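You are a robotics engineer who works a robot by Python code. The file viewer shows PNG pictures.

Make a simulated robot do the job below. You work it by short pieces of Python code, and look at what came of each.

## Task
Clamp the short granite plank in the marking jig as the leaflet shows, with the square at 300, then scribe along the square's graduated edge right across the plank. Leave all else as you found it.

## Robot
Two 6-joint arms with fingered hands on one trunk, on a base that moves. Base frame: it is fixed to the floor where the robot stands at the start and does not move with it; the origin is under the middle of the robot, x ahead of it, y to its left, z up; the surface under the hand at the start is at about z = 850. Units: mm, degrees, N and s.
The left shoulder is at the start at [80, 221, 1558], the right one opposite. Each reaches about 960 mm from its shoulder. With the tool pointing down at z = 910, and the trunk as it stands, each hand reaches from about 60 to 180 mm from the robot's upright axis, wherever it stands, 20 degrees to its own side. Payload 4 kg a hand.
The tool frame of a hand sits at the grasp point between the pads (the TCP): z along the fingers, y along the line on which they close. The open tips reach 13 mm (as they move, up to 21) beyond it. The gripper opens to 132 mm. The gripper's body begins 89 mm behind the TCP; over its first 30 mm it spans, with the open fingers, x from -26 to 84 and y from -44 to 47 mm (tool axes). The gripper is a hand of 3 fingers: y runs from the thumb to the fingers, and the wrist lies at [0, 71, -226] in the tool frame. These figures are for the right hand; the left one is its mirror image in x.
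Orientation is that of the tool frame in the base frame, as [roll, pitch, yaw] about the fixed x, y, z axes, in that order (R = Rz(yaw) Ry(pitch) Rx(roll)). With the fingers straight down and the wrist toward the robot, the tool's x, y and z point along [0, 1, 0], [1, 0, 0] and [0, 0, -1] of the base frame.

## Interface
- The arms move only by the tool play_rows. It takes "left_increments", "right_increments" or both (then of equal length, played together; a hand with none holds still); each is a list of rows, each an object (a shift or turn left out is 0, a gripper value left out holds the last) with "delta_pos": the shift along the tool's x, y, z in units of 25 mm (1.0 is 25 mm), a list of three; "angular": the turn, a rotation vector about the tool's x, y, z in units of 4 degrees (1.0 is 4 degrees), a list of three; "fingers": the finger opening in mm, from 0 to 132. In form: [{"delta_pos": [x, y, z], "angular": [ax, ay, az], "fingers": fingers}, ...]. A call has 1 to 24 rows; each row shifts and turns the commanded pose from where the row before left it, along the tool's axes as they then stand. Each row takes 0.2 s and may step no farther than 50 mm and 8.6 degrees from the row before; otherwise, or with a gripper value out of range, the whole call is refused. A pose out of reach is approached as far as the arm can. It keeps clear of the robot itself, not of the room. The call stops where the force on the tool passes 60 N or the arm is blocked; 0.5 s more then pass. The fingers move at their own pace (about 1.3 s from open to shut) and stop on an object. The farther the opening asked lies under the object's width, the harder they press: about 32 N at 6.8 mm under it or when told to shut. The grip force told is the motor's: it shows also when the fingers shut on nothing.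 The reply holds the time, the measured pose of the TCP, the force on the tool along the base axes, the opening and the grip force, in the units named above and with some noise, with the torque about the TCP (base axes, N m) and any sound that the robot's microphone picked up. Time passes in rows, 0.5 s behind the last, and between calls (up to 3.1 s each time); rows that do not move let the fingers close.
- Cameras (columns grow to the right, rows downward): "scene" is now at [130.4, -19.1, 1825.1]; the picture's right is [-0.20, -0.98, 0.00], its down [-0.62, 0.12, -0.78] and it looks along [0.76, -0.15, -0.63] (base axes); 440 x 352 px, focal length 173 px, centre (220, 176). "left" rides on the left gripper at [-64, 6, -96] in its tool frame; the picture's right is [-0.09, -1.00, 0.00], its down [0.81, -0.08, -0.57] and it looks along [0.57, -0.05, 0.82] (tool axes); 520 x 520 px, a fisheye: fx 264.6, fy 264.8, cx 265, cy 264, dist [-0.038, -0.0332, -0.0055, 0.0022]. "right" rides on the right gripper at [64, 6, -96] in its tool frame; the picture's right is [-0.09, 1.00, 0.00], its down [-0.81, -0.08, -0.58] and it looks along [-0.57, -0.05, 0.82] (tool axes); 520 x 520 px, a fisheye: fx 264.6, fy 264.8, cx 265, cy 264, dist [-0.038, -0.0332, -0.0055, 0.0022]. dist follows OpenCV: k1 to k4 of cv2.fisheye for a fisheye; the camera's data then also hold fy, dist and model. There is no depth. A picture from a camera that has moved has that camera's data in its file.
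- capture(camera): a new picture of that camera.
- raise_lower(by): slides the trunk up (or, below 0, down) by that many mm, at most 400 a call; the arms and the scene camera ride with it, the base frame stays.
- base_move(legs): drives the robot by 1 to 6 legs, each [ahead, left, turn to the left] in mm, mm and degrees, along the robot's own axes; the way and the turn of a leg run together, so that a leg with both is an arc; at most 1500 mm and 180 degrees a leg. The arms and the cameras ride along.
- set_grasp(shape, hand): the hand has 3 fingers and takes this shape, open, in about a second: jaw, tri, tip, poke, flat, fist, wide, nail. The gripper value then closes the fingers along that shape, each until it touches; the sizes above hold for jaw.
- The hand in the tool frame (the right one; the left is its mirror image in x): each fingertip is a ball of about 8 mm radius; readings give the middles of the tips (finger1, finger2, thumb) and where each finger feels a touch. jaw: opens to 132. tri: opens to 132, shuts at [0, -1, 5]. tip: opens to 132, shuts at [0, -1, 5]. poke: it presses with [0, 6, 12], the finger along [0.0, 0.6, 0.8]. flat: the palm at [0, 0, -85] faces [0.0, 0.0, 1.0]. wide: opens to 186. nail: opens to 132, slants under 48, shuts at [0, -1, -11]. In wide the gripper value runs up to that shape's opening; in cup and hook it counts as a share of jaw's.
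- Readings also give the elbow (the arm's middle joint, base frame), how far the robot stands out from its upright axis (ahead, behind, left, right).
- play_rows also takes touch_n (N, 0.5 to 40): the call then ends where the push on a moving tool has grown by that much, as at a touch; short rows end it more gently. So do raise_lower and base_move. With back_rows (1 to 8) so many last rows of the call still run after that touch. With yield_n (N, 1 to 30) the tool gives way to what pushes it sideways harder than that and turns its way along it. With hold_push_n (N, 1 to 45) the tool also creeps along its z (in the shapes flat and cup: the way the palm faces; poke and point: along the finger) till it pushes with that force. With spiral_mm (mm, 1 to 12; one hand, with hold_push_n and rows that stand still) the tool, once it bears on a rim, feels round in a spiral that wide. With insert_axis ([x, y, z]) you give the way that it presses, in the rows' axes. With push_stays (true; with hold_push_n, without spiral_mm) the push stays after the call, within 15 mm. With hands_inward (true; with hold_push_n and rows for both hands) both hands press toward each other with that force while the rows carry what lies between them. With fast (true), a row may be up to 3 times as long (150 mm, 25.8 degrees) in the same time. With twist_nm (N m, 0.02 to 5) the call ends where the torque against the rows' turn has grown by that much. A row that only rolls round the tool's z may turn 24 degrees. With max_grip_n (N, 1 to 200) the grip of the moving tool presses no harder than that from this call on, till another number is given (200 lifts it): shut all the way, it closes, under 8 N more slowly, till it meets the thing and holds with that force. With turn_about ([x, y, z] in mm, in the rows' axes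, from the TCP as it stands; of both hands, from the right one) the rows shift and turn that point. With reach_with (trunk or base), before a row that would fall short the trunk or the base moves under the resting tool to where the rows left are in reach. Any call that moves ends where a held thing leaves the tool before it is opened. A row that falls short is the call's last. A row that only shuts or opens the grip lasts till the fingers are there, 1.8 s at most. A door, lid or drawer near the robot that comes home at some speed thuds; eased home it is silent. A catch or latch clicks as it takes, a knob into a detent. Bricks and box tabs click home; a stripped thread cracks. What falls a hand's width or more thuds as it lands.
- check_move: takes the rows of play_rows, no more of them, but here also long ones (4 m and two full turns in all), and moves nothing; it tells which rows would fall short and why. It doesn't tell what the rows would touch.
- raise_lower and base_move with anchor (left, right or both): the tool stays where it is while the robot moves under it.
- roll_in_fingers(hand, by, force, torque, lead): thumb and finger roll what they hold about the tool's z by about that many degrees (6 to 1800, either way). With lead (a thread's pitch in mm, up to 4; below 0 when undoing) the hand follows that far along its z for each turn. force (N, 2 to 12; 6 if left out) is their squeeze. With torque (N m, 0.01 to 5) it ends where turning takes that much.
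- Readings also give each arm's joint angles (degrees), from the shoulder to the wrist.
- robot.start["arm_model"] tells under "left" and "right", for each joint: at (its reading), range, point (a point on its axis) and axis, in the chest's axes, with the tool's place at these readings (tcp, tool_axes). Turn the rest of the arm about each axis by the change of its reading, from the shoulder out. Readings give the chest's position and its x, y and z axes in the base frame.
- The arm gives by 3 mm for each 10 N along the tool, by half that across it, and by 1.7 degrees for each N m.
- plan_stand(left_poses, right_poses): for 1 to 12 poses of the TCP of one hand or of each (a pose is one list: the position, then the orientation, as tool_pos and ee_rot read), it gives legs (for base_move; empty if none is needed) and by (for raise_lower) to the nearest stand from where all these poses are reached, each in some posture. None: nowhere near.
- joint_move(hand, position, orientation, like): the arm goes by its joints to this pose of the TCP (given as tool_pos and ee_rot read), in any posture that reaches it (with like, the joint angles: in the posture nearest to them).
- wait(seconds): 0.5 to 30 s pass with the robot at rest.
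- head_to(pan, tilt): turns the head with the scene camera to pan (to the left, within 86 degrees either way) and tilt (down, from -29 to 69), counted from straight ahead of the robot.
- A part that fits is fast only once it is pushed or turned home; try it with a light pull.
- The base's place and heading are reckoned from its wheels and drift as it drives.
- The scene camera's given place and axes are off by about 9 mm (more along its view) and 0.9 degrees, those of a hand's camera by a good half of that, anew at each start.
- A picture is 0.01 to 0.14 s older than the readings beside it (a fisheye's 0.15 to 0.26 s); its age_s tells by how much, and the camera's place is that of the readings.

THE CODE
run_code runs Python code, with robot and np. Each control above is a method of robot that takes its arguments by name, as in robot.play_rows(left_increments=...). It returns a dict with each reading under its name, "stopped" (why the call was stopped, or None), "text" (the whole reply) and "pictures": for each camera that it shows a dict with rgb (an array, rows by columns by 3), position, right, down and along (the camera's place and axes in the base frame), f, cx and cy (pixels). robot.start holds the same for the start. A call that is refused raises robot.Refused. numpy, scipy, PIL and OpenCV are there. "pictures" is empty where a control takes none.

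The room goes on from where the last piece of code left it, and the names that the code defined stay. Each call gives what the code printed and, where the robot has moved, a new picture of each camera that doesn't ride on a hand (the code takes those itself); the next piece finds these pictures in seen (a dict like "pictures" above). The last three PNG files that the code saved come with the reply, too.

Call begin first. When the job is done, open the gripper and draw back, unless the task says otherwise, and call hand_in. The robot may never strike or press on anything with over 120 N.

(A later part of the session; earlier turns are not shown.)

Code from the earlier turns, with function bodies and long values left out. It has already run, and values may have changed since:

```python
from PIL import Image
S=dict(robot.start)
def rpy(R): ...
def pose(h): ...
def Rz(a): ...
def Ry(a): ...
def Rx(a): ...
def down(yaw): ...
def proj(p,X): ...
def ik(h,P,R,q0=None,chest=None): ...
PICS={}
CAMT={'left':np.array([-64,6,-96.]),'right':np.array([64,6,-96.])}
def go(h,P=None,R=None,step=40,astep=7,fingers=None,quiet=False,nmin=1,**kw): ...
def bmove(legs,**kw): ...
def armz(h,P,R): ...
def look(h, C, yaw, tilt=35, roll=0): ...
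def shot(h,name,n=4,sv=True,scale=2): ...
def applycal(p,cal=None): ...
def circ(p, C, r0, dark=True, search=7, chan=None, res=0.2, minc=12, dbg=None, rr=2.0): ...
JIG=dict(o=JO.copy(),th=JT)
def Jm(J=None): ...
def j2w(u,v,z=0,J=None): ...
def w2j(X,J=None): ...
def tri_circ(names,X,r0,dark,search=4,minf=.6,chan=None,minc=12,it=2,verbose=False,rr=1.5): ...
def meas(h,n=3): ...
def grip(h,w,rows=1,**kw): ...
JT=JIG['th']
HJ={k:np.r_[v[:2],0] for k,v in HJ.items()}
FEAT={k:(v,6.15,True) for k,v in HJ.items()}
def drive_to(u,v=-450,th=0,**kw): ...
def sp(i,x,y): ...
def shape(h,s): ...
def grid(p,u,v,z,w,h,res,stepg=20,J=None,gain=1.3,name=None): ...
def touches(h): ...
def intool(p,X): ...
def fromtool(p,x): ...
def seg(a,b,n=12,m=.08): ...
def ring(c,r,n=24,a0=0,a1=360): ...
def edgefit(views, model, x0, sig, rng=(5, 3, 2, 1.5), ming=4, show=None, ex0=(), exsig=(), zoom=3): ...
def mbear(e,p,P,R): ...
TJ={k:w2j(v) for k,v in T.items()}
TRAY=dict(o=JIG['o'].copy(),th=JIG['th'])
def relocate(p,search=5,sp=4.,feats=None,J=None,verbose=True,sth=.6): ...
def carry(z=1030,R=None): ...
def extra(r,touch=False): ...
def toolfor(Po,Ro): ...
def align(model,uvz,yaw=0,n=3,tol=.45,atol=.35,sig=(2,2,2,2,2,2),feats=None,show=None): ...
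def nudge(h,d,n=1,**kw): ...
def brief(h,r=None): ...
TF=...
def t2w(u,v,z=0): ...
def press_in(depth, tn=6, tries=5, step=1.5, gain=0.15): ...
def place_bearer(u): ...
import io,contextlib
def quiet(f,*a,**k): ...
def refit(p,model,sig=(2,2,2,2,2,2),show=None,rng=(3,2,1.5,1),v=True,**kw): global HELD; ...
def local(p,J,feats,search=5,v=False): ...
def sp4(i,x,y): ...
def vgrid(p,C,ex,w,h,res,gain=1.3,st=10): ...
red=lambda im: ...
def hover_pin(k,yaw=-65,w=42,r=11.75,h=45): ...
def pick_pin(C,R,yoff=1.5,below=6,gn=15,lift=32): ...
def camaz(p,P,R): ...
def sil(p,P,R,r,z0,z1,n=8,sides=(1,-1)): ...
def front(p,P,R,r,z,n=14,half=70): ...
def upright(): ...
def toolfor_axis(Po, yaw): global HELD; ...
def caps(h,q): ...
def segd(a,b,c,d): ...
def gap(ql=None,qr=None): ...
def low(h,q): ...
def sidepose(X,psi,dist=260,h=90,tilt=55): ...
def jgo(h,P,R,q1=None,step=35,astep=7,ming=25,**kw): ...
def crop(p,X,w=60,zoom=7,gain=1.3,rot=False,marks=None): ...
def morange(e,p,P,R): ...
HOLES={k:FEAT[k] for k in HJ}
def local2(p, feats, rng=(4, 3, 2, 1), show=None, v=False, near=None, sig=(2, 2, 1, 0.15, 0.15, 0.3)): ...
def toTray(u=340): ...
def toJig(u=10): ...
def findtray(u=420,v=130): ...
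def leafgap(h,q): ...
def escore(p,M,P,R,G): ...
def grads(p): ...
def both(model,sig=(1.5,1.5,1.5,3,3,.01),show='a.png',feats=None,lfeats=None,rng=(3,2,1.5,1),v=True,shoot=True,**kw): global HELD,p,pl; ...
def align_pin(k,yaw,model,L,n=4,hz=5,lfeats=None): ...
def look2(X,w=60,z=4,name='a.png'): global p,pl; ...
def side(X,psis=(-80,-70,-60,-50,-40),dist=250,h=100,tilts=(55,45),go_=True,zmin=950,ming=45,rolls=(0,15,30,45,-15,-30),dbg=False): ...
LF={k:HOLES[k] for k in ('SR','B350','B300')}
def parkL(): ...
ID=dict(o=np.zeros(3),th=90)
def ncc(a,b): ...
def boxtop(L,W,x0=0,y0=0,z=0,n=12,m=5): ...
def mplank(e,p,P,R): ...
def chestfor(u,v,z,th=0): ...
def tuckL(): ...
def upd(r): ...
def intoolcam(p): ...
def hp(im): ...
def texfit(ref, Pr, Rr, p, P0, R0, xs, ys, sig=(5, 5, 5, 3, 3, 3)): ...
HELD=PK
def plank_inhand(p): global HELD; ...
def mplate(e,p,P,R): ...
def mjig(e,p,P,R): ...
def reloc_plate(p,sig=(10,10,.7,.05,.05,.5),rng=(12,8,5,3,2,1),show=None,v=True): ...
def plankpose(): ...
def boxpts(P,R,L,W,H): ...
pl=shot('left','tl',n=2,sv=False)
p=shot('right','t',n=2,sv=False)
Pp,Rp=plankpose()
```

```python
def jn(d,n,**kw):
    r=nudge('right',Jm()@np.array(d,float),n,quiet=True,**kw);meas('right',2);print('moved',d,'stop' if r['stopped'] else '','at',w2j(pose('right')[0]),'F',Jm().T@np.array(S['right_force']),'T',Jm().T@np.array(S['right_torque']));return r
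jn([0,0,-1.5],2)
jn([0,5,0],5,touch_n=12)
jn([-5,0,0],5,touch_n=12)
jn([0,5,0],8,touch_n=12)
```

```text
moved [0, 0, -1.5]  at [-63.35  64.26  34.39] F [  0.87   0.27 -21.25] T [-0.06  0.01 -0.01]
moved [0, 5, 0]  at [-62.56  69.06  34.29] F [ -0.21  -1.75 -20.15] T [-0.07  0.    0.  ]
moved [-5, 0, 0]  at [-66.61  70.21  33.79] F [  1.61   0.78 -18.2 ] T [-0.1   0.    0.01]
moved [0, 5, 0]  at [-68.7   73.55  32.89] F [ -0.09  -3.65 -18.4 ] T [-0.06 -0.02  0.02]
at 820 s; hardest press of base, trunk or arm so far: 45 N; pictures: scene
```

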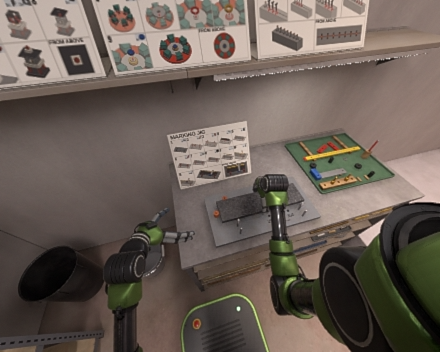

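```python
jn([0,2.5,0],5,touch_n=12)
p=shot('right','t',n=2,sv=False);plank_inhand(p);Pp,Rp=plankpose();print(w2j(Pp),rpy(Jm().T@Rp))
jn([-4,0,0],6,touch_n=12)
p=shot('right','t',n=2,sv=False);plank_inhand(p);Pp,Rp=plankpose();print(w2j(Pp),rpy(Jm().T@Rp))
pl=shot('left','tl',n=2,sv=False)
Image.fromarray(crop(pl,j2w(-250,70,30),70,6,rot=True)).save('b.png')
```

```text
moved [0, 2.5, 0]  at [-68.43  74.55  34.49] F [  0.56  -4.72 -17.6 ] T [-0.05  0.01  0.05]
plank in hand [ 0.27  1.92 -3.99] [0.22 2.31 0.12] ncc 0.98 F [-4.9, 1.3, -17.3] T [-0.01, 0.04, 0.04] w 102.4
[-68.35  72.67  38.52] [-0.39 -0.29 -0.1 ]
moved [-4, 0, 0]  at [-70.13  74.41  33.59] F [  5.46  -5.8  -17.15] T [-0.04  0.01  0.03]
plank in hand [ 0.48  2.2  -3.99] [0.21 2.41 0.1 ] ncc 0.98 F [-4.9, -5.5, -16.9] T [-0.02, 0.04, 0.0] w 102.0
[-69.85  72.25  37.62] [-0.39 -0.29 -0.12]
at 828 s; hardest press of base, trunk or arm so far: 45 N; pictures: scene, b.png
```

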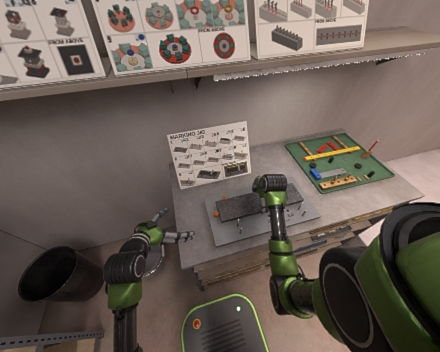

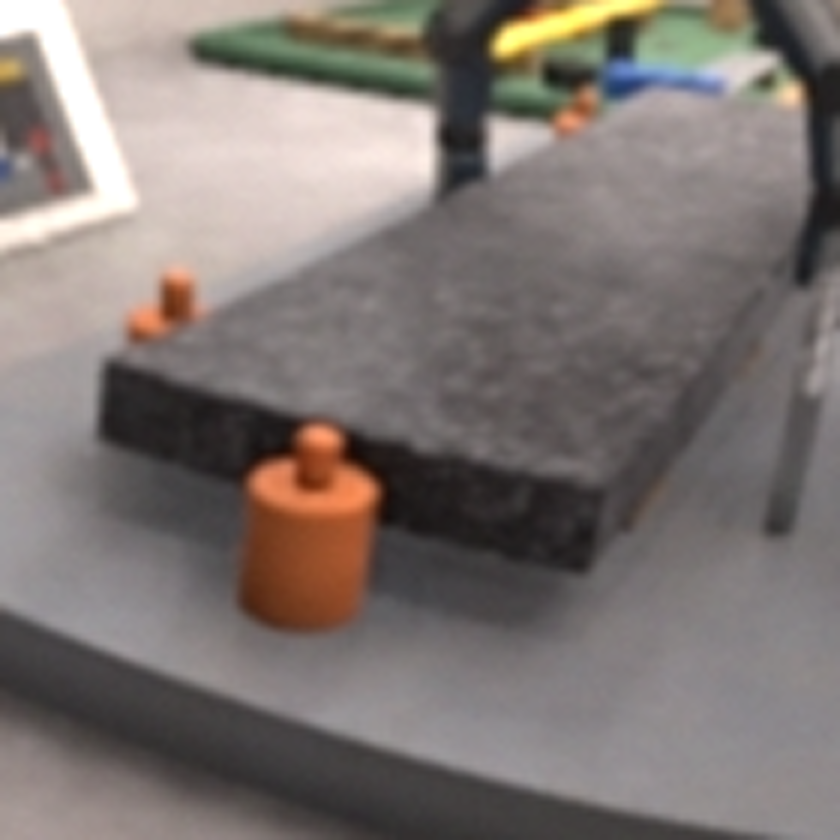

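```python
jn([-2.5,0,0],5,touch_n=12)
p=shot('right','t',n=2,sv=False);plank_inhand(p);Pp,Rp=plankpose();print(w2j(Pp),rpy(Jm().T@Rp))
if abs((Jm().T@np.array(S['right_force']))[0])<11:
    jn([-2,0,0],4,touch_n=12)
    p=shot('right','t',n=2,sv=False);plank_inhand(p);Pp,Rp=plankpose();print(w2j(Pp),rpy(Jm().T@Rp))
```

```text
moved [-2.5, 0, 0]  at [-72.37  74.9   33.29] F [ 11.02  -3.   -17.9 ] T [-0.06 -0.02  0.05]
plank in hand [ 0.75  2.12 -3.92] [0.21 2.6  0.1 ] ncc 0.98 F [-4.5, -11.0, -17.9] T [-0.06, 0.06, 0.06] w 102.0
[-71.89  72.81  37.27] [-0.4  -0.5  -0.03]
at 831 s; hardest press of base, trunk or arm so far: 45 N; pictures: scene
```

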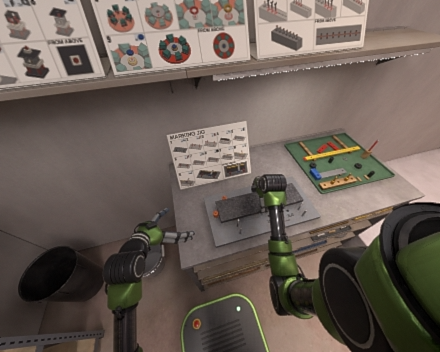

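```python
jn([0,0,-3,],4)
F=np.array(S['right_force'])
if F[2]<-5: jn([0,0,max(-4,F[2]/3.5)],4)
jn([1,0,0],1)
grip('right',126);nudge('right',[0,0,70],6,quiet=True)
jgo('right',j2w(-72,90,150),down(JT-60)@Ry(30),quiet=True)
parkL()
def relocate_all(p):
    relocate(p,search=10,sp=8,verbose=False);return relocate(p,search=4)
vs=[]
for i,(u,v) in enumerate([(-232,125),(-282,70),(78,125)]):
    P,R=look('right',j2w(u+(-3 if i==1 else 0),v,235),JT-25,35);print(armz('right',P,R)[::5],round(leafgap('right',ik('right',P,R)[0])))
    if i==2: drive_to(-150)
    jgo('right',P,R,quiet=True);p=shot('right','pl%d'%i,n=3,sv=False);reloc_plate(p,sig=(6,6,1,.1,.1,.5),rng=(8,5,3,2,1))
    vs.append(grid(p,u,v,30,60,60,0.15,stepg=10))
Image.fromarray(np.hstack(vs)).save('a.png')
```

```text
moved [0, 0, -3]  at [-72.34  75.01  33.09] F [  9.07  -5.29 -13.4 ] T [-0.08 -0.05  0.05]
moved [0, 0, np.float64(-3.8285714285714287)]  at [-72.33  76.42  32.29] F [ 6.46 -6.06 -5.55] T [-0.15 -0.02  0.03]
moved [1, 0, 0]  at [-72.23  76.44  32.29] F [ 5.57 -6.24 -4.8 ] T [-0.11 -0.01  0.03]
right t 839.5 pos [591.1, 211.0, 906.6] rot [179.4, -2.9, -98.1] F [0.4, -0.3, -0.5] T [-0.01, 0.02, -0.04] w 123.5 gf 0.2 q [14, 1, 0, 116, 6, -78, 166] 
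park low 993 leaf 241
(np.float64(1.9634046644296104e-11), array([ -9.05,   0.45,   0.  , 124.62,  16.74, -76.55, 115.03])) 148
fit n 153 inl 143 x [ 2.32 -1.03  2.6  -0.21 -0.05 -0.2 ] sd [0.14 0.07 0.15 0.07 0.06 0.02]
(np.float64(2.5209969924098226e-13), array([-20.42,  -5.5 ,   0.  , 131.62,   7.82, -75.61, 124.56])) 196
fit n 160 inl 152 x [ 0.1   1.32 -1.26  0.08  0.03  0.01] sd [0.06 0.1  0.14 0.07 0.04 0.02]
(np.float64(4.769971972539085e-13), array([ 37.72,  11.83,   0.  , 110.64,  46.35, -95.21,  80.98])) 154
base [ 82.7 376.5  -7.3] stop None
fit n 121 inl 96 x [-3.63  0.11  1.95  0.    1.29  0.56] sd [0.13 0.07 0.2  0.09 0.05 0.03]
at 864 s; hardest press of base, trunk or arm so far: 45 N; pictures: scene, a.png
```

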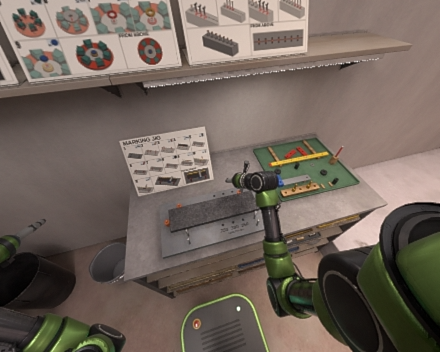

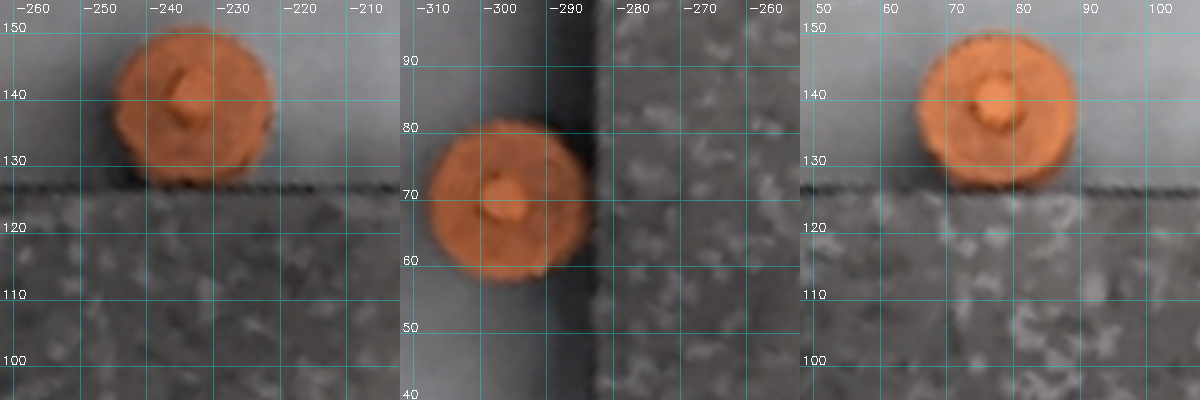

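```python
grip('right',110,quiet=True)
r=upd(robot.raise_lower(by=1450-S['chest position'][2]));extra(r)
toTray(300)
p=findtray(520,200)
sn=[]
for i,(u,v,z,tilt) in enumerate([(520,280,135,30),(430,300,120,35),(600,300,135,35)]):
    R=down(JT)@Ry(tilt);print(armz('right',t2w(u,v,z),R)[::5]);jgo('right',t2w(u,v,z),R,quiet=True)
    p=shot('right','sv%d'%i,n=3,sv=False);PICS['sv%dL'%i]=local(p,TRAY,TF);sn.append('sv%dL'%i)
_=grid(PICS['sv0L'],520,340,-6,360,220,0.3,J=ID,name='a.png')
```

```text
base [ 32.7 -86.3  -5.9] stop None
reloc ['knob1', 'knob2', 'slv1', 'slv2', 'ruleL', 'ruleR', 'sqS', 'sqB'] [ 0.  0. -0.  0.] rms 0.21 {'o': array([510.18, 155.18, 873.49]), 'th': np.float64(-8.03172267527917)}
(np.float64(6.949882323669367e-13), array([  9.83,  24.46,   0.  ,  85.12,  43.55, -86.89,  77.98]))
(np.float64(2.5772323928242214e-13), array([ -0.05,  23.43,   0.  ,  82.39,  40.56, -74.04,  79.18]))
(np.float64(2.6603745387442583e-13), array([ 18.17,  27.28,   0.  ,  78.84,  47.76, -86.5 ,  66.67]))
at 883 s; hardest press of base, trunk or arm so far: 45 N; pictures: scene, a.png
```

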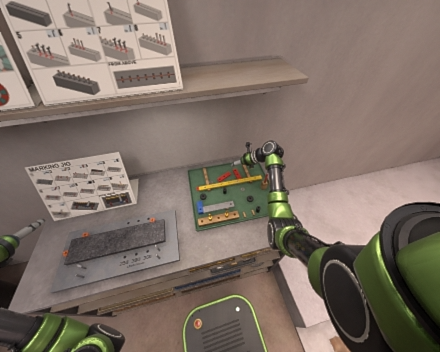

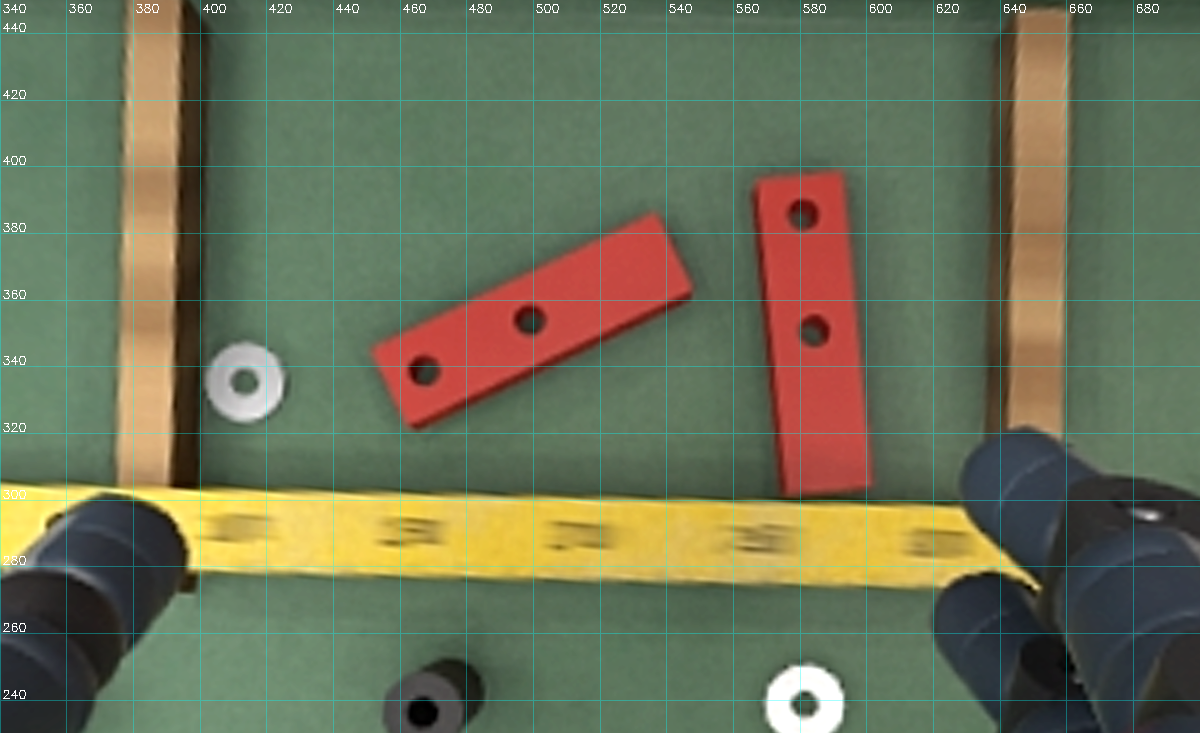

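```python
for k,X,r in [('s1h',(467,339,-5),4.5),('s1m',(499,354,-5),4.5),('s2h',(581,386,-5),4.5),('s2m',(584,351,-5),4.5),('washer2',(412,337,-13.7),4.2),('washer',(582.6,238,-13.7),4.2)]:
    f=tri_circ(sn,X,r,True,search=4,minc=10);print(k,f);TJ[k]=f[0]
def hover_round(k,r,yaw=0,w=40,h=40,dark=True,hi=80):
    grip('right',w,quiet=True)
    C=t2w(*TJ[k]);R=down(JT+yaw);print(armz('right',C+[0,0,h],R)[::5])
    jgo('right',C+[0,0,hi],R@Ry(6),quiet=True);go('right',C+[0,0,h],R,step=12,quiet=True)
    p=shot('right','t',n=2,sv=False);relocate(p,5,4,TF,TRAY)
    f=circ(p,t2w(*TJ[k]),r,dark,search=4,minc=6);print(f,t2w(*TJ[k]));return f[0],R,p
def settle(k,r,R,off,dark=True,chan=None,n=2,tol=.9):
    # centre on the round feature at its own height; off = wanted place of the feature in the tool frame
    for i in range(n+1):
        p=shot('right','t',n=2,sv=False);relocate(p,4,3,TF,TRAY,verbose=False)
        f=circ(p,t2w(*TJ[k]),r,dark,search=5,minc=6,chan=chan);e=intool(p,f[0])-off;print('  off',e,'r %.2f'%f[1])
        if np.linalg.norm(e[:2])<tol and abs(e[2])<1.5 or i==n: return p,f[0]
        go('right',f[0]-R@np.array(off,float),R,step=3,quiet=True,touch_n=4)
C,R,p=hover_round('slv1',4.25)
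go('right',C-R@np.array([0,1.5,-6.5]),R,step=4,touch_n=3);assert not S['stopped']
p,C=settle('slv1',4.25,R,[0,1.5,-6.5])
f=circ(p,C,11.5,True,search=1,minc=5);print('outer',f)
grip('right',0,max_grip_n=15);touches('right')
nudge('right',[0,0,40],8,quiet=True);TF.pop('slv1')
p=shot('right','t',n=3)
```

```text
s1h (array([467.66, 338.9 ,  -4.79]), 3, np.float64(4.601794448195627), np.float64(0.3))
s1m (array([499.3 , 353.92,  -4.49]), 3, np.float64(4.5949652600709525), np.float64(0.3))
s2h (array([580.79, 385.37,  -4.5 ]), 3, np.float64(4.61771768456419), np.float64(0.4))
s2m (array([584.12, 350.58,  -4.41]), 3, np.float64(4.662636844641114), np.float64(0.4))
washer2 (array([410.05, 337.29, -13.73]), 3, np.float64(4.212486582693905), np.float64(0.3))
washer (array([583.24, 237.36, -15.1 ]), 2, np.float64(4.0652391671063), np.float64(0.2))
(np.float64(2.295235519166059e-13), array([  4.37,  35.64,   0.  ,  59.37,  40.19, -95.26,  91.65]))
reloc ['knob1', 'slv1', 'ruleL', 'sqB'] [ 0.48 -1.22 -0.4   0.26] rms 0.26 {'o': array([508.37, 153.17, 873.1 ]), 'th': np.float64(-7.772141595716733)}
(array([ 682.51, -347.96,  892.86]), np.float64(4.335523234840041), np.float64(0.11916828678383878), np.float64(1.0)) [ 682.78 -348.13  892.86]
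right t 891.5 pos [683.1, -345.7, 885.0] rot [179.9, 0.0, -8.1] F [0.2, -0.5, -0.4] T [-0.01, 0.02, 0.01] w 40.6 gf 0.0 q [4, 36, 0, 52, 40, -89, 87] 
  off [-0.61 -0.05 -0.87] r 4.42
outer (array([ 682.36, -347.04,  892.02]), np.float64(11.18346476268219), np.float64(0.3568190074737565), np.float64(0.7361111111111112))
right t 894.4 pos [682.9, -345.6, 884.6] rot [179.9, 0.0, -8.1] F [-0.1, -0.3, 1.1] T [-0.01, 0.0, -0.01] w 13.2 gf 10.2 q [4, 36, 0, 52, 40, -89, 87] 
right_touch [[6.9, 8.0, 4.8], [-6.3, 8.1, 4.7], [-0.5, -9.5, 4.0]]
at 898 s; hardest press of base, trunk or arm so far: 45 N; pictures: scene, t.png
```

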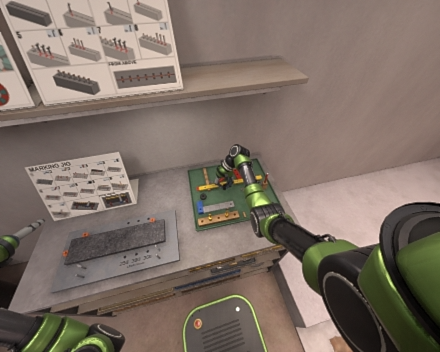

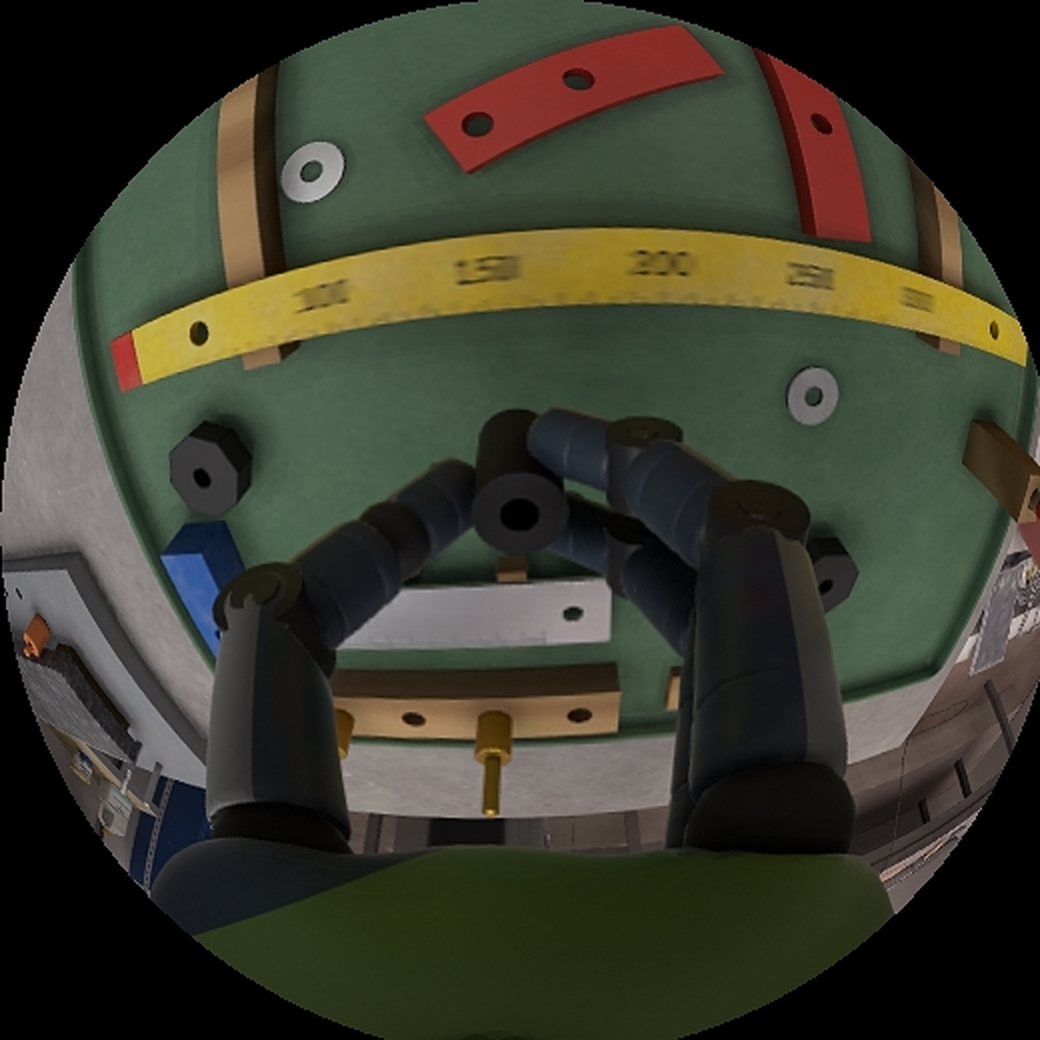

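```python
SD=[11,4.35,35]
def msleeve(e,p,P,R):
    r,b,H=e if len(e) else SD
    az,d=camaz(p,P,R)
    if p['hand']=='right':
        return np.vstack([ring((0,0,0),r,32),ring((0,0,0),b,20),sil(p,P,R,r,-5,-H+1,10),front(p,P,R,r,-H,14,75)])
    return np.vstack([sil(p,P,R,r,-1,-H+1,16),front(p,P,R,r,-H,12,65),ring((0,0,0),r,8,az+120,az+240)])
HELD=(np.array([0,0,-7.]),Rx(180));refit(p,msleeve,(1.5,2,1.5,1,1,.01),ming=2,rng=(4,3,2,1),ex0=SD,exsig=(.01,.2,.01),show='b.png',zoom=6)
STUD=dict(hL=(-212.3,-43.3,50),hR=(103.05,-42.95,50),iL=(-212.25,-8.3,62),iR=(103.05,-7.95,62))
toJig(100)
jgo('right',*toolfor_axis(j2w(103,-43,140),0),quiet=True)
p=shot('right','t',n=2,sv=False);relocate(p,search=14,sp=10);relocate(p,search=3);refit(p,msleeve,(1.5,2,1,1,1,.01),ming=2,rng=(5,3,2,1))
go('right',*toolfor_axis(j2w(103,-43,97),0),step=15)
side(j2w(103,-43,55),psis=(-85,-75,-95,-65),h=85,zmin=960)
LF={k:HOLES[k] for k in ('F250','F300','F350')}
P,R,e=both(msleeve,lfeats=LF,rng=(4,3,2,1))
```

```text
held [-0.29  1.25 -7.86] [ 1.86 -1.61 -0.03] fit n 74 inl 68 [11.    4.38 35.  ]
base [ 50.1 106.6  -7.7] stop None
reloc ['F250', 'F300', 'F350'] [ 3.8   7.74 -1.87 -0.35] rms 0.04 {'o': array([511.49, 156.74, 872.92]), 'th': np.float64(-7.9731864609136585)}
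reloc ['F250', 'F300', 'F350'] [-0.05  0.04 -0.01 -0.03] rms 0.04 {'o': array([511.5 , 156.75, 872.91]), 'th': np.float64(-8.002813405534491)}
held [ 0.76  0.26 -8.45] [-0.28  0.81 -0.02] fit n 74 inl 69 
right t 907.6 pos [451.4, 57.9, 963.3] rot [-179.7, -0.8, -8.0] F [-0.2, 0.7, -0.2] T [0.03, -0.01, 0.0] w 11.7 gf 15.3 q [-25, -1, 0, 117, 35, -94, 125] 
  side -85 55 15 [ 26. -28.   0. 128.  66. -68. 166.] gap 63 low 988 leaf 312
   > left hand out of reach, approached as far as the arm can: row 16 (row 16: the arm would meet the robot's body; short by 26.0 mm and 7.0 degrees)
Traceback (most recent call last):
  File "code108", line 15, in <module>
    side(j2w(103,-43,55),psis=(-85,-75,-95,-65),h=85,zmin=960)
    ~~~~^^^^^^^^^^^^^^^^^^^^^^^^^^^^^^^^^^^^^^^^^^^^^^^^^^^^^^
  File "code84", line 16, in side
    if go_: jgo('left',P,R,q,quiet=True)
            ~~~^^^^^^^^^^^^^^^^^^^^^^^^^
  File "code69", line 8, in jgo
    return playall(h,jrows(h,q1,step,astep,np.array(P,float),R),**kw)
  File "code17", line 5, in playall
    if 'out of reach' in r['text']: raise RuntimeError('short')
                                    ^^^^^^^^^^^^^^^^^^^^^^^^^^^
RuntimeError: short
at 911 s; hardest press of base, trunk or arm so far: 45 N; pictures: scene, b.png
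```

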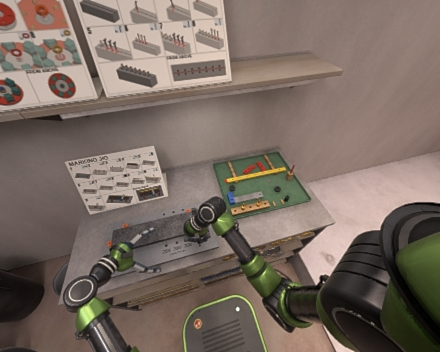

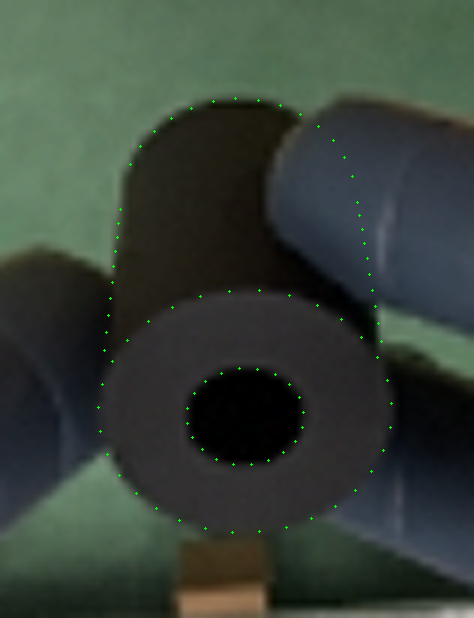

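```python
meas('left',2);brief('left');print([l for l in S['text'].split('\n') if 'lean' in l or 'hardest' in l],gap())
LF={k:HOLES[k] for k in ('F250','F300','F350')}
P,R,e=both(msleeve,lfeats=LF,rng=(4,3,2,1))
def studpts(k,r=4):
    u,v,z=STUD[k];return np.vstack([ring((u,v,z),3,10)[:,:3],ring((u,v,0),4,10)[:,:3]])
Image.fromarray(np.hstack([crop(PICS['aL'],np.array([103,-43,60]),60,4,marks=np.vstack([studpts('hR'),studpts('iR')])),crop(PICS['bL'],np.array([103,-43,50]),60,4,rot=True,marks=np.vstack([studpts('hR'),studpts('iR')]))])).save('b.png')
```

```text
left t 912.0 pos [464.0, 229.4, 1010.5] rot [-153.8, -39.4, -117.1] F [0.0, 0.2, 0.7] T [0.01, -0.02, -0.01] w 131.6 gf 0.0 q [29, -24, 0, 129, 65, -72, 155] 
['hardest press of base, trunk or arm so far: 45 N'] 101.99252582531389
feat 3 60 inl 49 dz -3.0 -0.5 fit n 105 inl 82 held [ 0.45  0.19 -7.77] [-0.27  1.   -0.  ] | in jig [106.48 -45.72  97.08] axis [0.13 0.2 ] []
at 915 s; hardest press of base, trunk or arm so far: 45 N; pictures: scene, a.png, b.png
```

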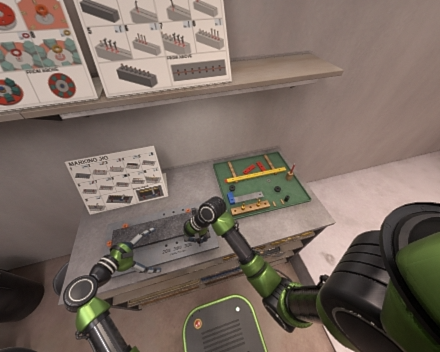

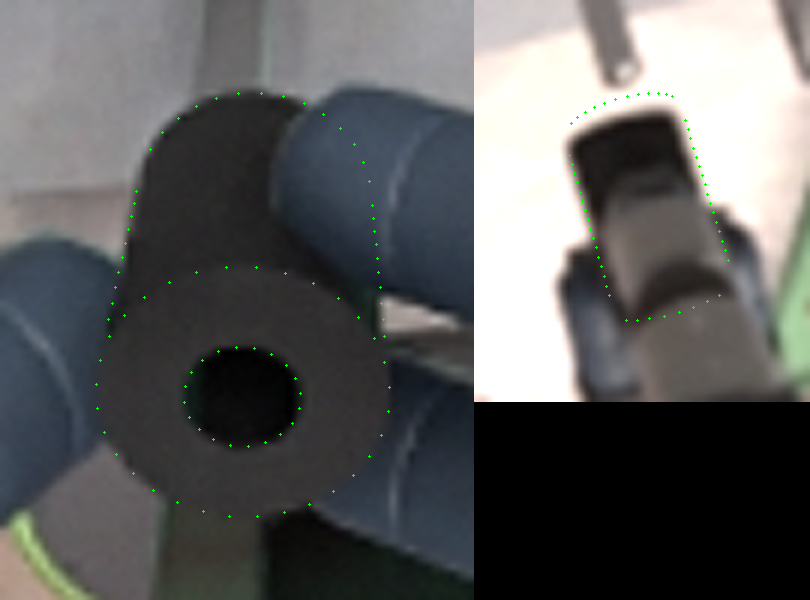

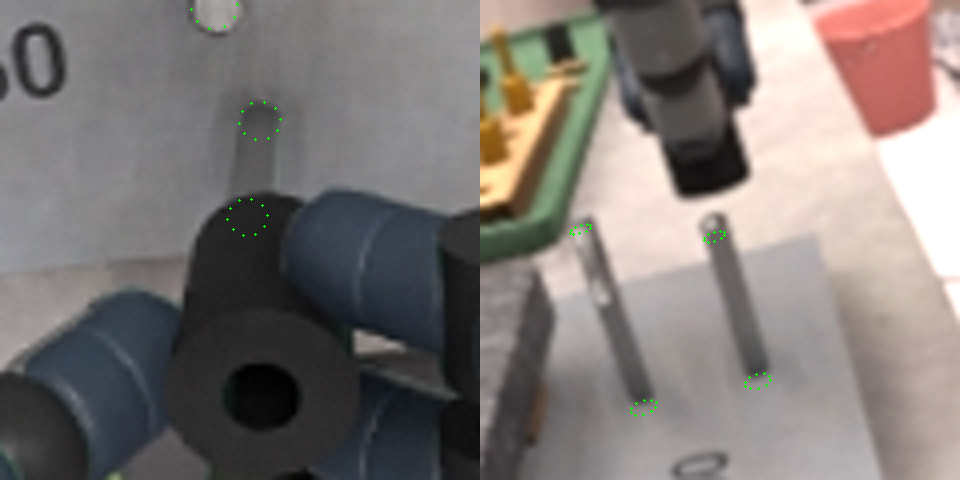

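```python
def both(model,sig=(1.5,1.5,1.5,3,3,.01),show='a.png',feats=None,lfeats=None,rng=(3,2,1.5,1),v=True,shoot=True,**kw):
    global HELD,p,pl
    if shoot: p=shot('right','t',n=2,sv=False);pl=shot('left','tl',n=3,sv=False)
    relocate(p,verbose=False,sp=2,feats=feats);a=local(p,JIG,feats or FEAT,search=3);b=local2(pl,lfeats or HOLES)
    P,R=fromtool(a,HELD[0]),a['tool'][1]@HELD[1]
    with contextlib.redirect_stdout(io.StringIO()) as o: P,R,e=edgefit([a,b],model,(P,R),sig,rng=rng,show=show,ming=2.5,zoom=5,**kw)
    HELD=(intool(a,P),a['tool'][1].T@R);PICS['aL']=a;PICS['bL']=b
    if v: print('feat',a['nfeat'],b['nfeat'],o.getvalue().split(' x ')[0],'held',HELD[0],rpy(Rx(180)@HELD[1]),'| in jig',P,'axis',R[:2,2]*57.3,e)
    return P,R,e
def align_on(T_,yaw,model,L,n=4,hz=5,lfeats=None,feats=None,tol=.65):
    T_=np.array(T_,float)
    for i in range(n):
        go('right',*toolfor_axis(j2w(*(T_+[0,0,L+hz])),yaw),step=8,astep=3,quiet=True)
        P,R,e=both(model,lfeats=lfeats,feats=feats);tip=P-R[:,2]*L-T_;print('tip err',tip)
        if np.linalg.norm(tip[:2])<tol and np.abs(R[:2,2]).max()*57.3<1.2: break
    return tip
tip=align_on(STUD['hR'],0,msleeve,35,lfeats=LF)
if np.linalg.norm(tip[:2])<1:
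    d=press_in(tip[2]+14,tn=6);look2(j2w(103,-43,50),name='b.png')
```

```text
feat 3 60 inl 49 fit n 109 inl 87 held [ 0.43  0.42 -8.  ] [ 0.21 -0.16 -0.  ] | in jig [102.17 -42.81  90.51] axis [ 0.61 -0.96] []
tip err [-1.25  0.73  5.51]
feat 3 60 inl 49 fit n 111 inl 95 held [ 0.46  0.3  -7.48] [0.37 1.05 0.01] | in jig [103.66 -42.2   90.24] axis [-0.33  0.96] []
tip err [0.8  0.16 5.24]
feat 3 60 inl 54 fit n 112 inl 91 held [ 0.47  0.33 -7.53] [0.37 1.04 0.01] | in jig [103.4  -42.73  89.59] axis [0.17 0.44] []
tip err [ 0.25 -0.05  4.59]
  down 17.8 of 18.6 F [-1.4  0.1 -0.7] 
right t 929.8 pos [455.6, 60.5, 936.9] rot [179.8, -0.6, -8.0] F [-2.5, 0.1, 0.7] T [0.02, 0.04, 0.01] w 10.8 gf 15.0 q [-26, -2, 0, 113, 35, -91, 123]
at 930 s; hardest press of base, trunk or arm so far: 45 N; pictures: scene, a.png, b.png
```

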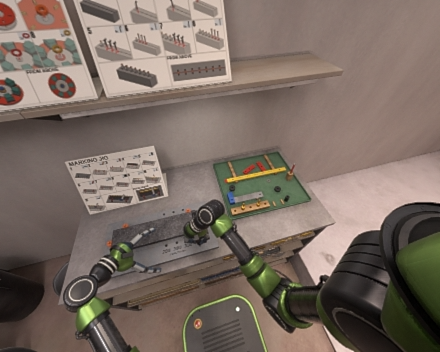

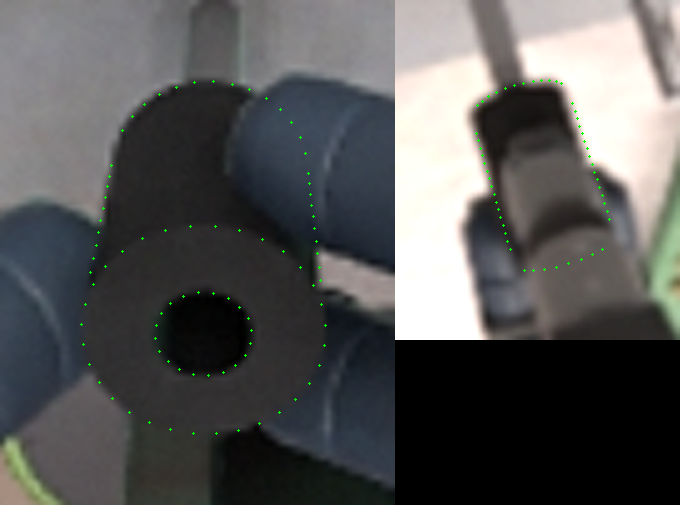

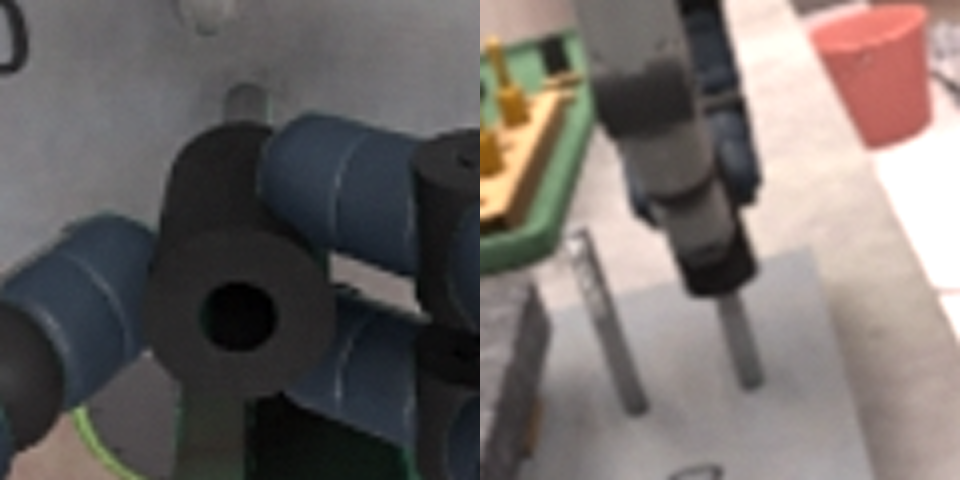

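```python
d=press_in(38.5,tn=7,step=2,tries=7)
nudge('right',[0,0,.7],quiet=True);grip('right',36,quiet=True);nudge('right',[0,0,65],6,quiet=True)
look2(j2w(103,-43,30),name='b.png')
nudge('left',[0,40,40],2,quiet=True);parkL();toTray(330);findtray(580,120)
C,R,p=hover_round('slv2',4.25,yaw=-15)
go('right',C-R@np.array([0,1.,-6.5]),R,step=4,touch_n=3);assert not S['stopped']
p,C=settle('slv2',4.25,R,[0,1.,-6.5])
grip('right',0,max_grip_n=15);touches('right')
nudge('right',[0,0,40],8,quiet=True);TF.pop('slv2')
p=shot('right','t',n=3,sv=False)
HELD=(np.array([0,0,-7.]),Rx(180));_=refit(p,msleeve,(1.5,2,1.5,1,1,.01),ming=2,rng=(4,3,2,1),show='a.png',zoom=3)
```

```text
down 36.5 of 38.5 F [-5.3 -0.2  3.5] 
right t 940.5 pos [459.0, 62.0, 965.1] rot [179.8, -0.6, -8.0] F [-0.8, -0.3, -0.4] T [-0.01, 0.03, 0.01] w 35.9 gf 0.0 q [-26, 0, 0, 116, 35, -94, 126] 
park low 979 leaf 288
base [ 18.5 -97.1  -7.4] stop None
reloc ['knob1', 'knob2', 'ruleL', 'ruleR', 'sqS', 'sqB'] [0.   0.   0.01 0.  ] rms 0.21 {'o': array([507.29, 153.59, 872.92]), 'th': np.float64(-7.800002385206068)}
(np.float64(4.654772959884412e-13), array([  18.87,   12.37,    0.  ,   95.29,   41.76, -105.55,   99.28]))
reloc ['knob2', 'slv2', 'sqB'] [-0.71  0.41  0.22 -0.16] rms 0.11 {'o': array([508.35, 153.99, 873.14]), 'th': np.float64(-7.964401200011635)}
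(array([ 503.05, -465.23,  893.  ]), np.float64(4.373339713692551), np.float64(0.09306148040936783), np.float64(1.0)) [ 503.1 -465.3  893. ]
right t 960.7 pos [503.3, -465.3, 883.7] rot [-179.6, 0.5, -23.3] F [0.1, 0.6, -0.8] T [-0.01, 0.0, -0.03] w 39.7 gf 0.1 q [19, 11, 0, 89, 41, -100, 94] 
  off [-0.39  0.05 -2.28] r 4.37
  off [-0.39  0.56  0.23] r 4.43
right t 964.9 pos [503.7, -464.3, 886.3] rot [-179.7, 0.0, -23.2] F [0.3, -0.4, 0.3] T [-0.03, 0.01, -0.02] w 15.1 gf 15.0 q [19, 11, 0, 90, 41, -100, 94] 
right_touch [[6.9, 11.3, 3.9], [-8.7, 10.0, 5.2], [0.9, -6.7, 2.8]]
held [-0.16  2.58 -7.63] [ 0.96 -0.05 -0.  ] fit n 76 inl 67
at 969 s; hardest press of base, trunk or arm so far: 45 N; pictures: scene, b.png, a.png
```

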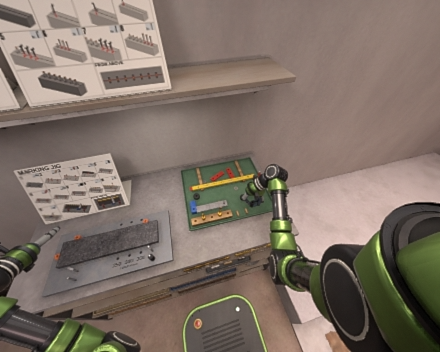

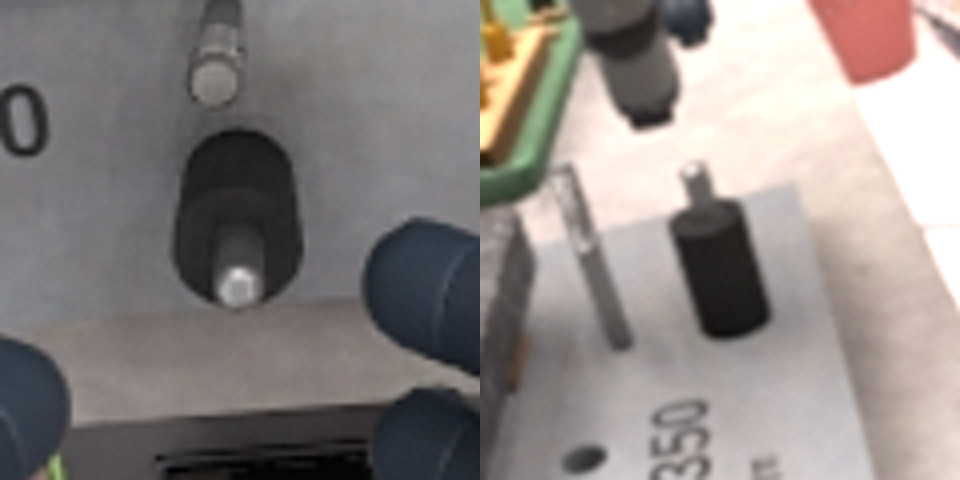

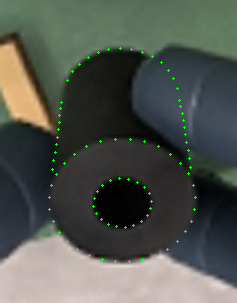

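```python
def vsil(c,X,r,z0,z1,n=10):
    d=c[:2]-np.array(X[:2]);az=np.arctan2(d[1],d[0]);da=np.arccos(min(r/np.linalg.norm(d),.99))
    return np.vstack([seg((X[0]+r*np.cos(az+s*da),X[1]+r*np.sin(az+s*da),z0),(X[0]+r*np.cos(az+s*da),X[1]+r*np.sin(az+s*da),z1),n) for s in (1,-1)])
def local3(p,mfn,rng=(3,2,1.5,1),show=None,sig=(2,2,1,.1,.1,.25),ming=4):
    q=dict(p);M=Jm();P,R=p['tool'];q['tool']=(M.T@(P-JIG['o']),M.T@R);applycal(q)
    c=np.array(q['position']);Mo=mfn(c,q['hand']);Mo=Mo[np.hypot(*(proj(q,Mo[:,:3])-260).T)<243]-np.r_[c,0,0,0]
    with contextlib.redirect_stdout(io.StringIO()) as o: Pn,Rn,_=edgefit([q],lambda e,p,P,R:Mo,(c,np.eye(3)),sig,rng=rng,ming=ming,show=show,zoom=2)
    P,R=q['tool'];q['tool']=(c+Rn.T@(P-Pn),Rn.T@R);q['nfeat']=o.getvalue().split(' x ')[0][6:];return applycal(q)
def setjig(p,q):
    # make JIG agree with the refined local pose q of picture p
    Pw,Rw=p['tool'];Pl,Rl=q['tool'];M=Rw@Rl.T;th=np.degrees(np.arctan2(M[1,0]-M[0,1],M[0,0]+M[1,1]))+90
    JIG['th']=th;JIG['o']=Pw-Jm()@Pl
def mleft(c,h):
    o=[seg((-331.9,-69.5,0),(-60,-69.5,0),40,.02),seg((-331.9,-69.5,0),(-331.9,40,0),20),vsil(c,STUD['iL'],4,3,58,14),ring(STUD['iL'],3.6,12),ring(HJ['F250'],6.15,12)]
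    if h=='left': o.append(vsil(c,STUD['hL'],4,3,46,14))
    return np.vstack(o)
MF=None
def both(model,sig=(1.5,1.5,1.5,3,3,.01),show='a.png',feats=None,lfeats=None,rng=(3,2,1.5,1),v=True,shoot=True,**kw):
    global HELD,p,pl
    if shoot: p=shot('right','t',n=2,sv=False);pl=shot('left','tl',n=3,sv=False)
    if MF: b=local3(pl,MF,rng=(5,3,2,1));a=local3(p,MF,rng=(5,3,2,1));setjig(p,a)
    else: relocate(p,verbose=False,sp=2,feats=feats);a=local(p,JIG,feats or FEAT,search=3);b=local2(pl,lfeats or HOLES)
    P,R=fromtool(a,HELD[0]),a['tool'][1]@HELD[1]
    with contextlib.redirect_stdout(io.StringIO()) as o: P,R,e=edgefit([a,b],model,(P,R),sig,rng=rng,show=show,ming=2.5,zoom=5,**kw)
    HELD=(intool(a,P),a['tool'][1].T@R);PICS['aL']=a;PICS['bL']=b
    if v: print('feat',a['nfeat'],'/',b['nfeat'],o.getvalue().split(' x ')[0],'held',HELD[0],rpy(Rx(180)@HELD[1]),'| in jig',P,'axis',R[:2,2]*57.3,e)
    return P,R,e
def side(X,psis=(-80,-70,-60,-50,-40),dist=250,h=100,tilts=(55,45),go_=True,zmin=950,ming=45,rolls=(0,15,30,45,-15,-30),dbg=False):
    q0=np.array(S['left_joint angles'])
    for psi in psis:
      for tilt in tilts:
        for roll in rolls:
            R=Rz(psi)@Ry(-tilt)@down(0)@Rz(roll);C=np.array(X)-Rz(psi)@np.array([dist,0,0])+[0,0,h];P=C-R@CAMT['left']
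            q,e=ik('left',P,R,[30,0,0,90,60,-70,140])
            if e>1: continue
            if dbg: print(psi,tilt,roll,np.round(q),round(gap(ql=q)),round(low('left',q)),round(leafgap('left',q)))
            if q[1]>-20 and abs(q[6])<168 and abs(q[5])<111 and abs(q[5])>12 and 12<q[3]<142 and gap(ql=q)>ming and low('left',q)>zmin and leafgap('left',q)>35:
                ts=np.linspace(0,1,10)
                if min(leafgap('left',q0+(q-q0)*t) for t in ts)<25 or min(low('left',q0+(q-q0)*t) for t in ts)<zmin-8 or min(gap(ql=q0+(q-q0)*t) for t in ts)<30: continue
                print('  side',psi,tilt,roll,np.round(q),'gap',round(gap(ql=q)),'low',round(low('left',q)),'leaf',round(leafgap('left',q)))
                if go_: jgo('left',P,R,q,quiet=True)
                return P,R,q
    raise RuntimeError('no side view')
toJig(-90)
jgo('right',*toolfor_axis(j2w(-130,-43,150),0),quiet=True)
p=shot('right','t',n=2,sv=False);relocate(p,search=14,sp=10);relocate(p,search=3,verbose=False);refit(p,msleeve,(1.5,2,1,1,1,.01),ming=2,rng=(5,3,2,1))
go('right',*toolfor_axis(j2w(-212.3,-43.3,115),0),step=15,quiet=True)
go('right',*toolfor_axis(j2w(-212.3,-43.3,97),0),step=15)
side(j2w(-212,-43,55),psis=(-95,-105,-85,-115),h=85,zmin=950)
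MF=mleft
P,R,e=both(msleeve,rng=(4,3,2,1))
def showboth(X,mfn,w=130,z=2,name='b.png'):
    a,b=PICS['aL'],PICS['bL']
    Image.fromarray(np.hstack([crop(a,np.array(X),w,z,marks=mfn(a['position'],'right')[:,:3]),crop(b,np.array(X),w,z,rot=True,marks=mfn(b['position'],'left')[:,:3])])).save(name)
showboth([-212,-43,40],mleft)
```

```text
base [ 78.7 286.3  -7.2] stop None
reloc ['F250', 'F300', 'F350'] [ 0.11 -2.68  0.53  0.11] rms 0.05 {'o': array([511.77, 153.48, 873.18]), 'th': np.float64(-8.067866031163446)}
held [ 0.01  2.77 -7.66] [1.16 0.57 0.01] fit n 77 inl 68 
right t 980.3 pos [499.5, 370.4, 962.3] rot [178.6, -0.6, -8.4] F [-0.2, 0.0, 0.1] T [0.02, 0.02, 0.04] w 14.2 gf 15.2 q [-42, 11, 0, 103, 27, -85, 138] 
  side -95 55 15 [ 45.  -6.   0. 111.  73. -97. 160.] gap 63 low 969 leaf 291
feat 91 inl 81 / 133 inl 120 fit n 113 inl 90 held [-0.65  2.7  -6.87] [ 1.1  -0.43 -0.01] | in jig [-211.71  -42.67   97.34] axis [-0.19 -0.98] []
at 987 s; hardest press of base, trunk or arm so far: 45 N; pictures: scene, a.png, b.png
```

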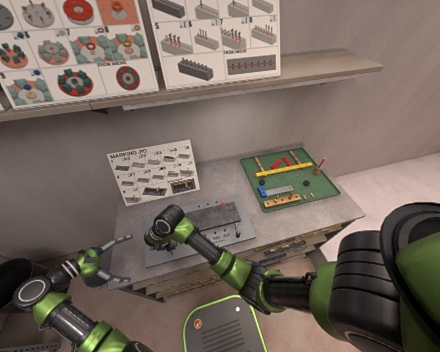

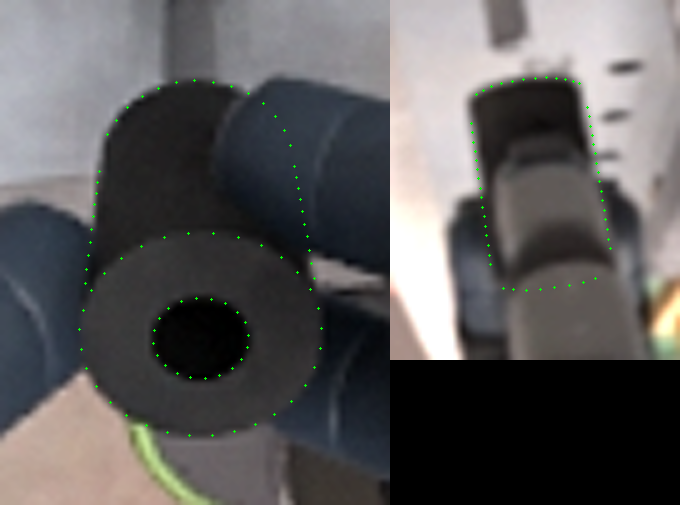

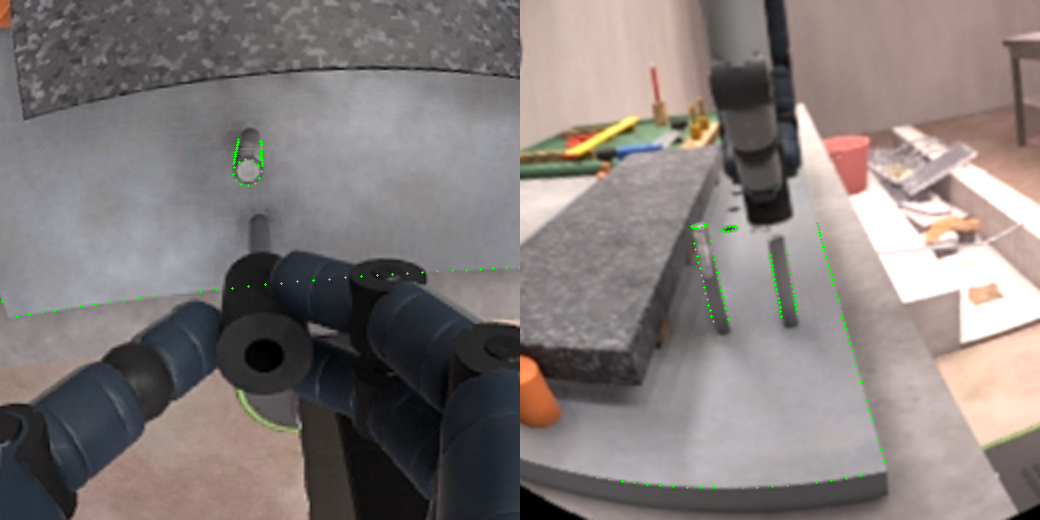

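```python
tip=align_on(STUD['hL'],0,msleeve,35)
if np.linalg.norm(tip[:2])<1:
    d=press_in(tip[2]+14,tn=6)
    if d>tip[2]+10:
        d=press_in(38.5,tn=7,step=2,tries=7)
        if d>33:
            nudge('right',[0,0,.7],quiet=True);grip('right',36,quiet=True);nudge('right',[0,0,65],6,quiet=True)
look2(j2w(-212,-43,30),name='a.png')
```

```text
feat 88 inl 80 / 129 inl 117 fit n 113 inl 98 held [-0.55  2.71 -7.07] [ 1.1  -0.32 -0.01] | in jig [-212.45  -44.17   90.04] axis [-0.03  0.1 ] []
tip err [-0.14 -0.93  5.04]
feat 86 inl 79 / 131 inl 115 fit n 113 inl 94 held [-0.58  2.69 -7.01] [ 1.14 -0.36 -0.01] | in jig [-212.57  -43.42   89.34] axis [-0.06  0.16] []
tip err [-0.24 -0.22  4.34]
  down 17.9 of 18.3 F [1.2 0.1 0.2] 
  down 37.8 of 38.5 F [1.9 1.4 3.6] 
right t 1006.7 pos [497.9, 369.0, 963.9] rot [178.7, 0.4, -8.3] F [0.7, -0.5, 0.0] T [0.01, -0.02, 0.0] w 37.8 gf 0.1 q [-42, 11, 0, 103, 28, -86, 138]
at 1007 s; hardest press of base, trunk or arm so far: 45 N; pictures: scene, a.png
```

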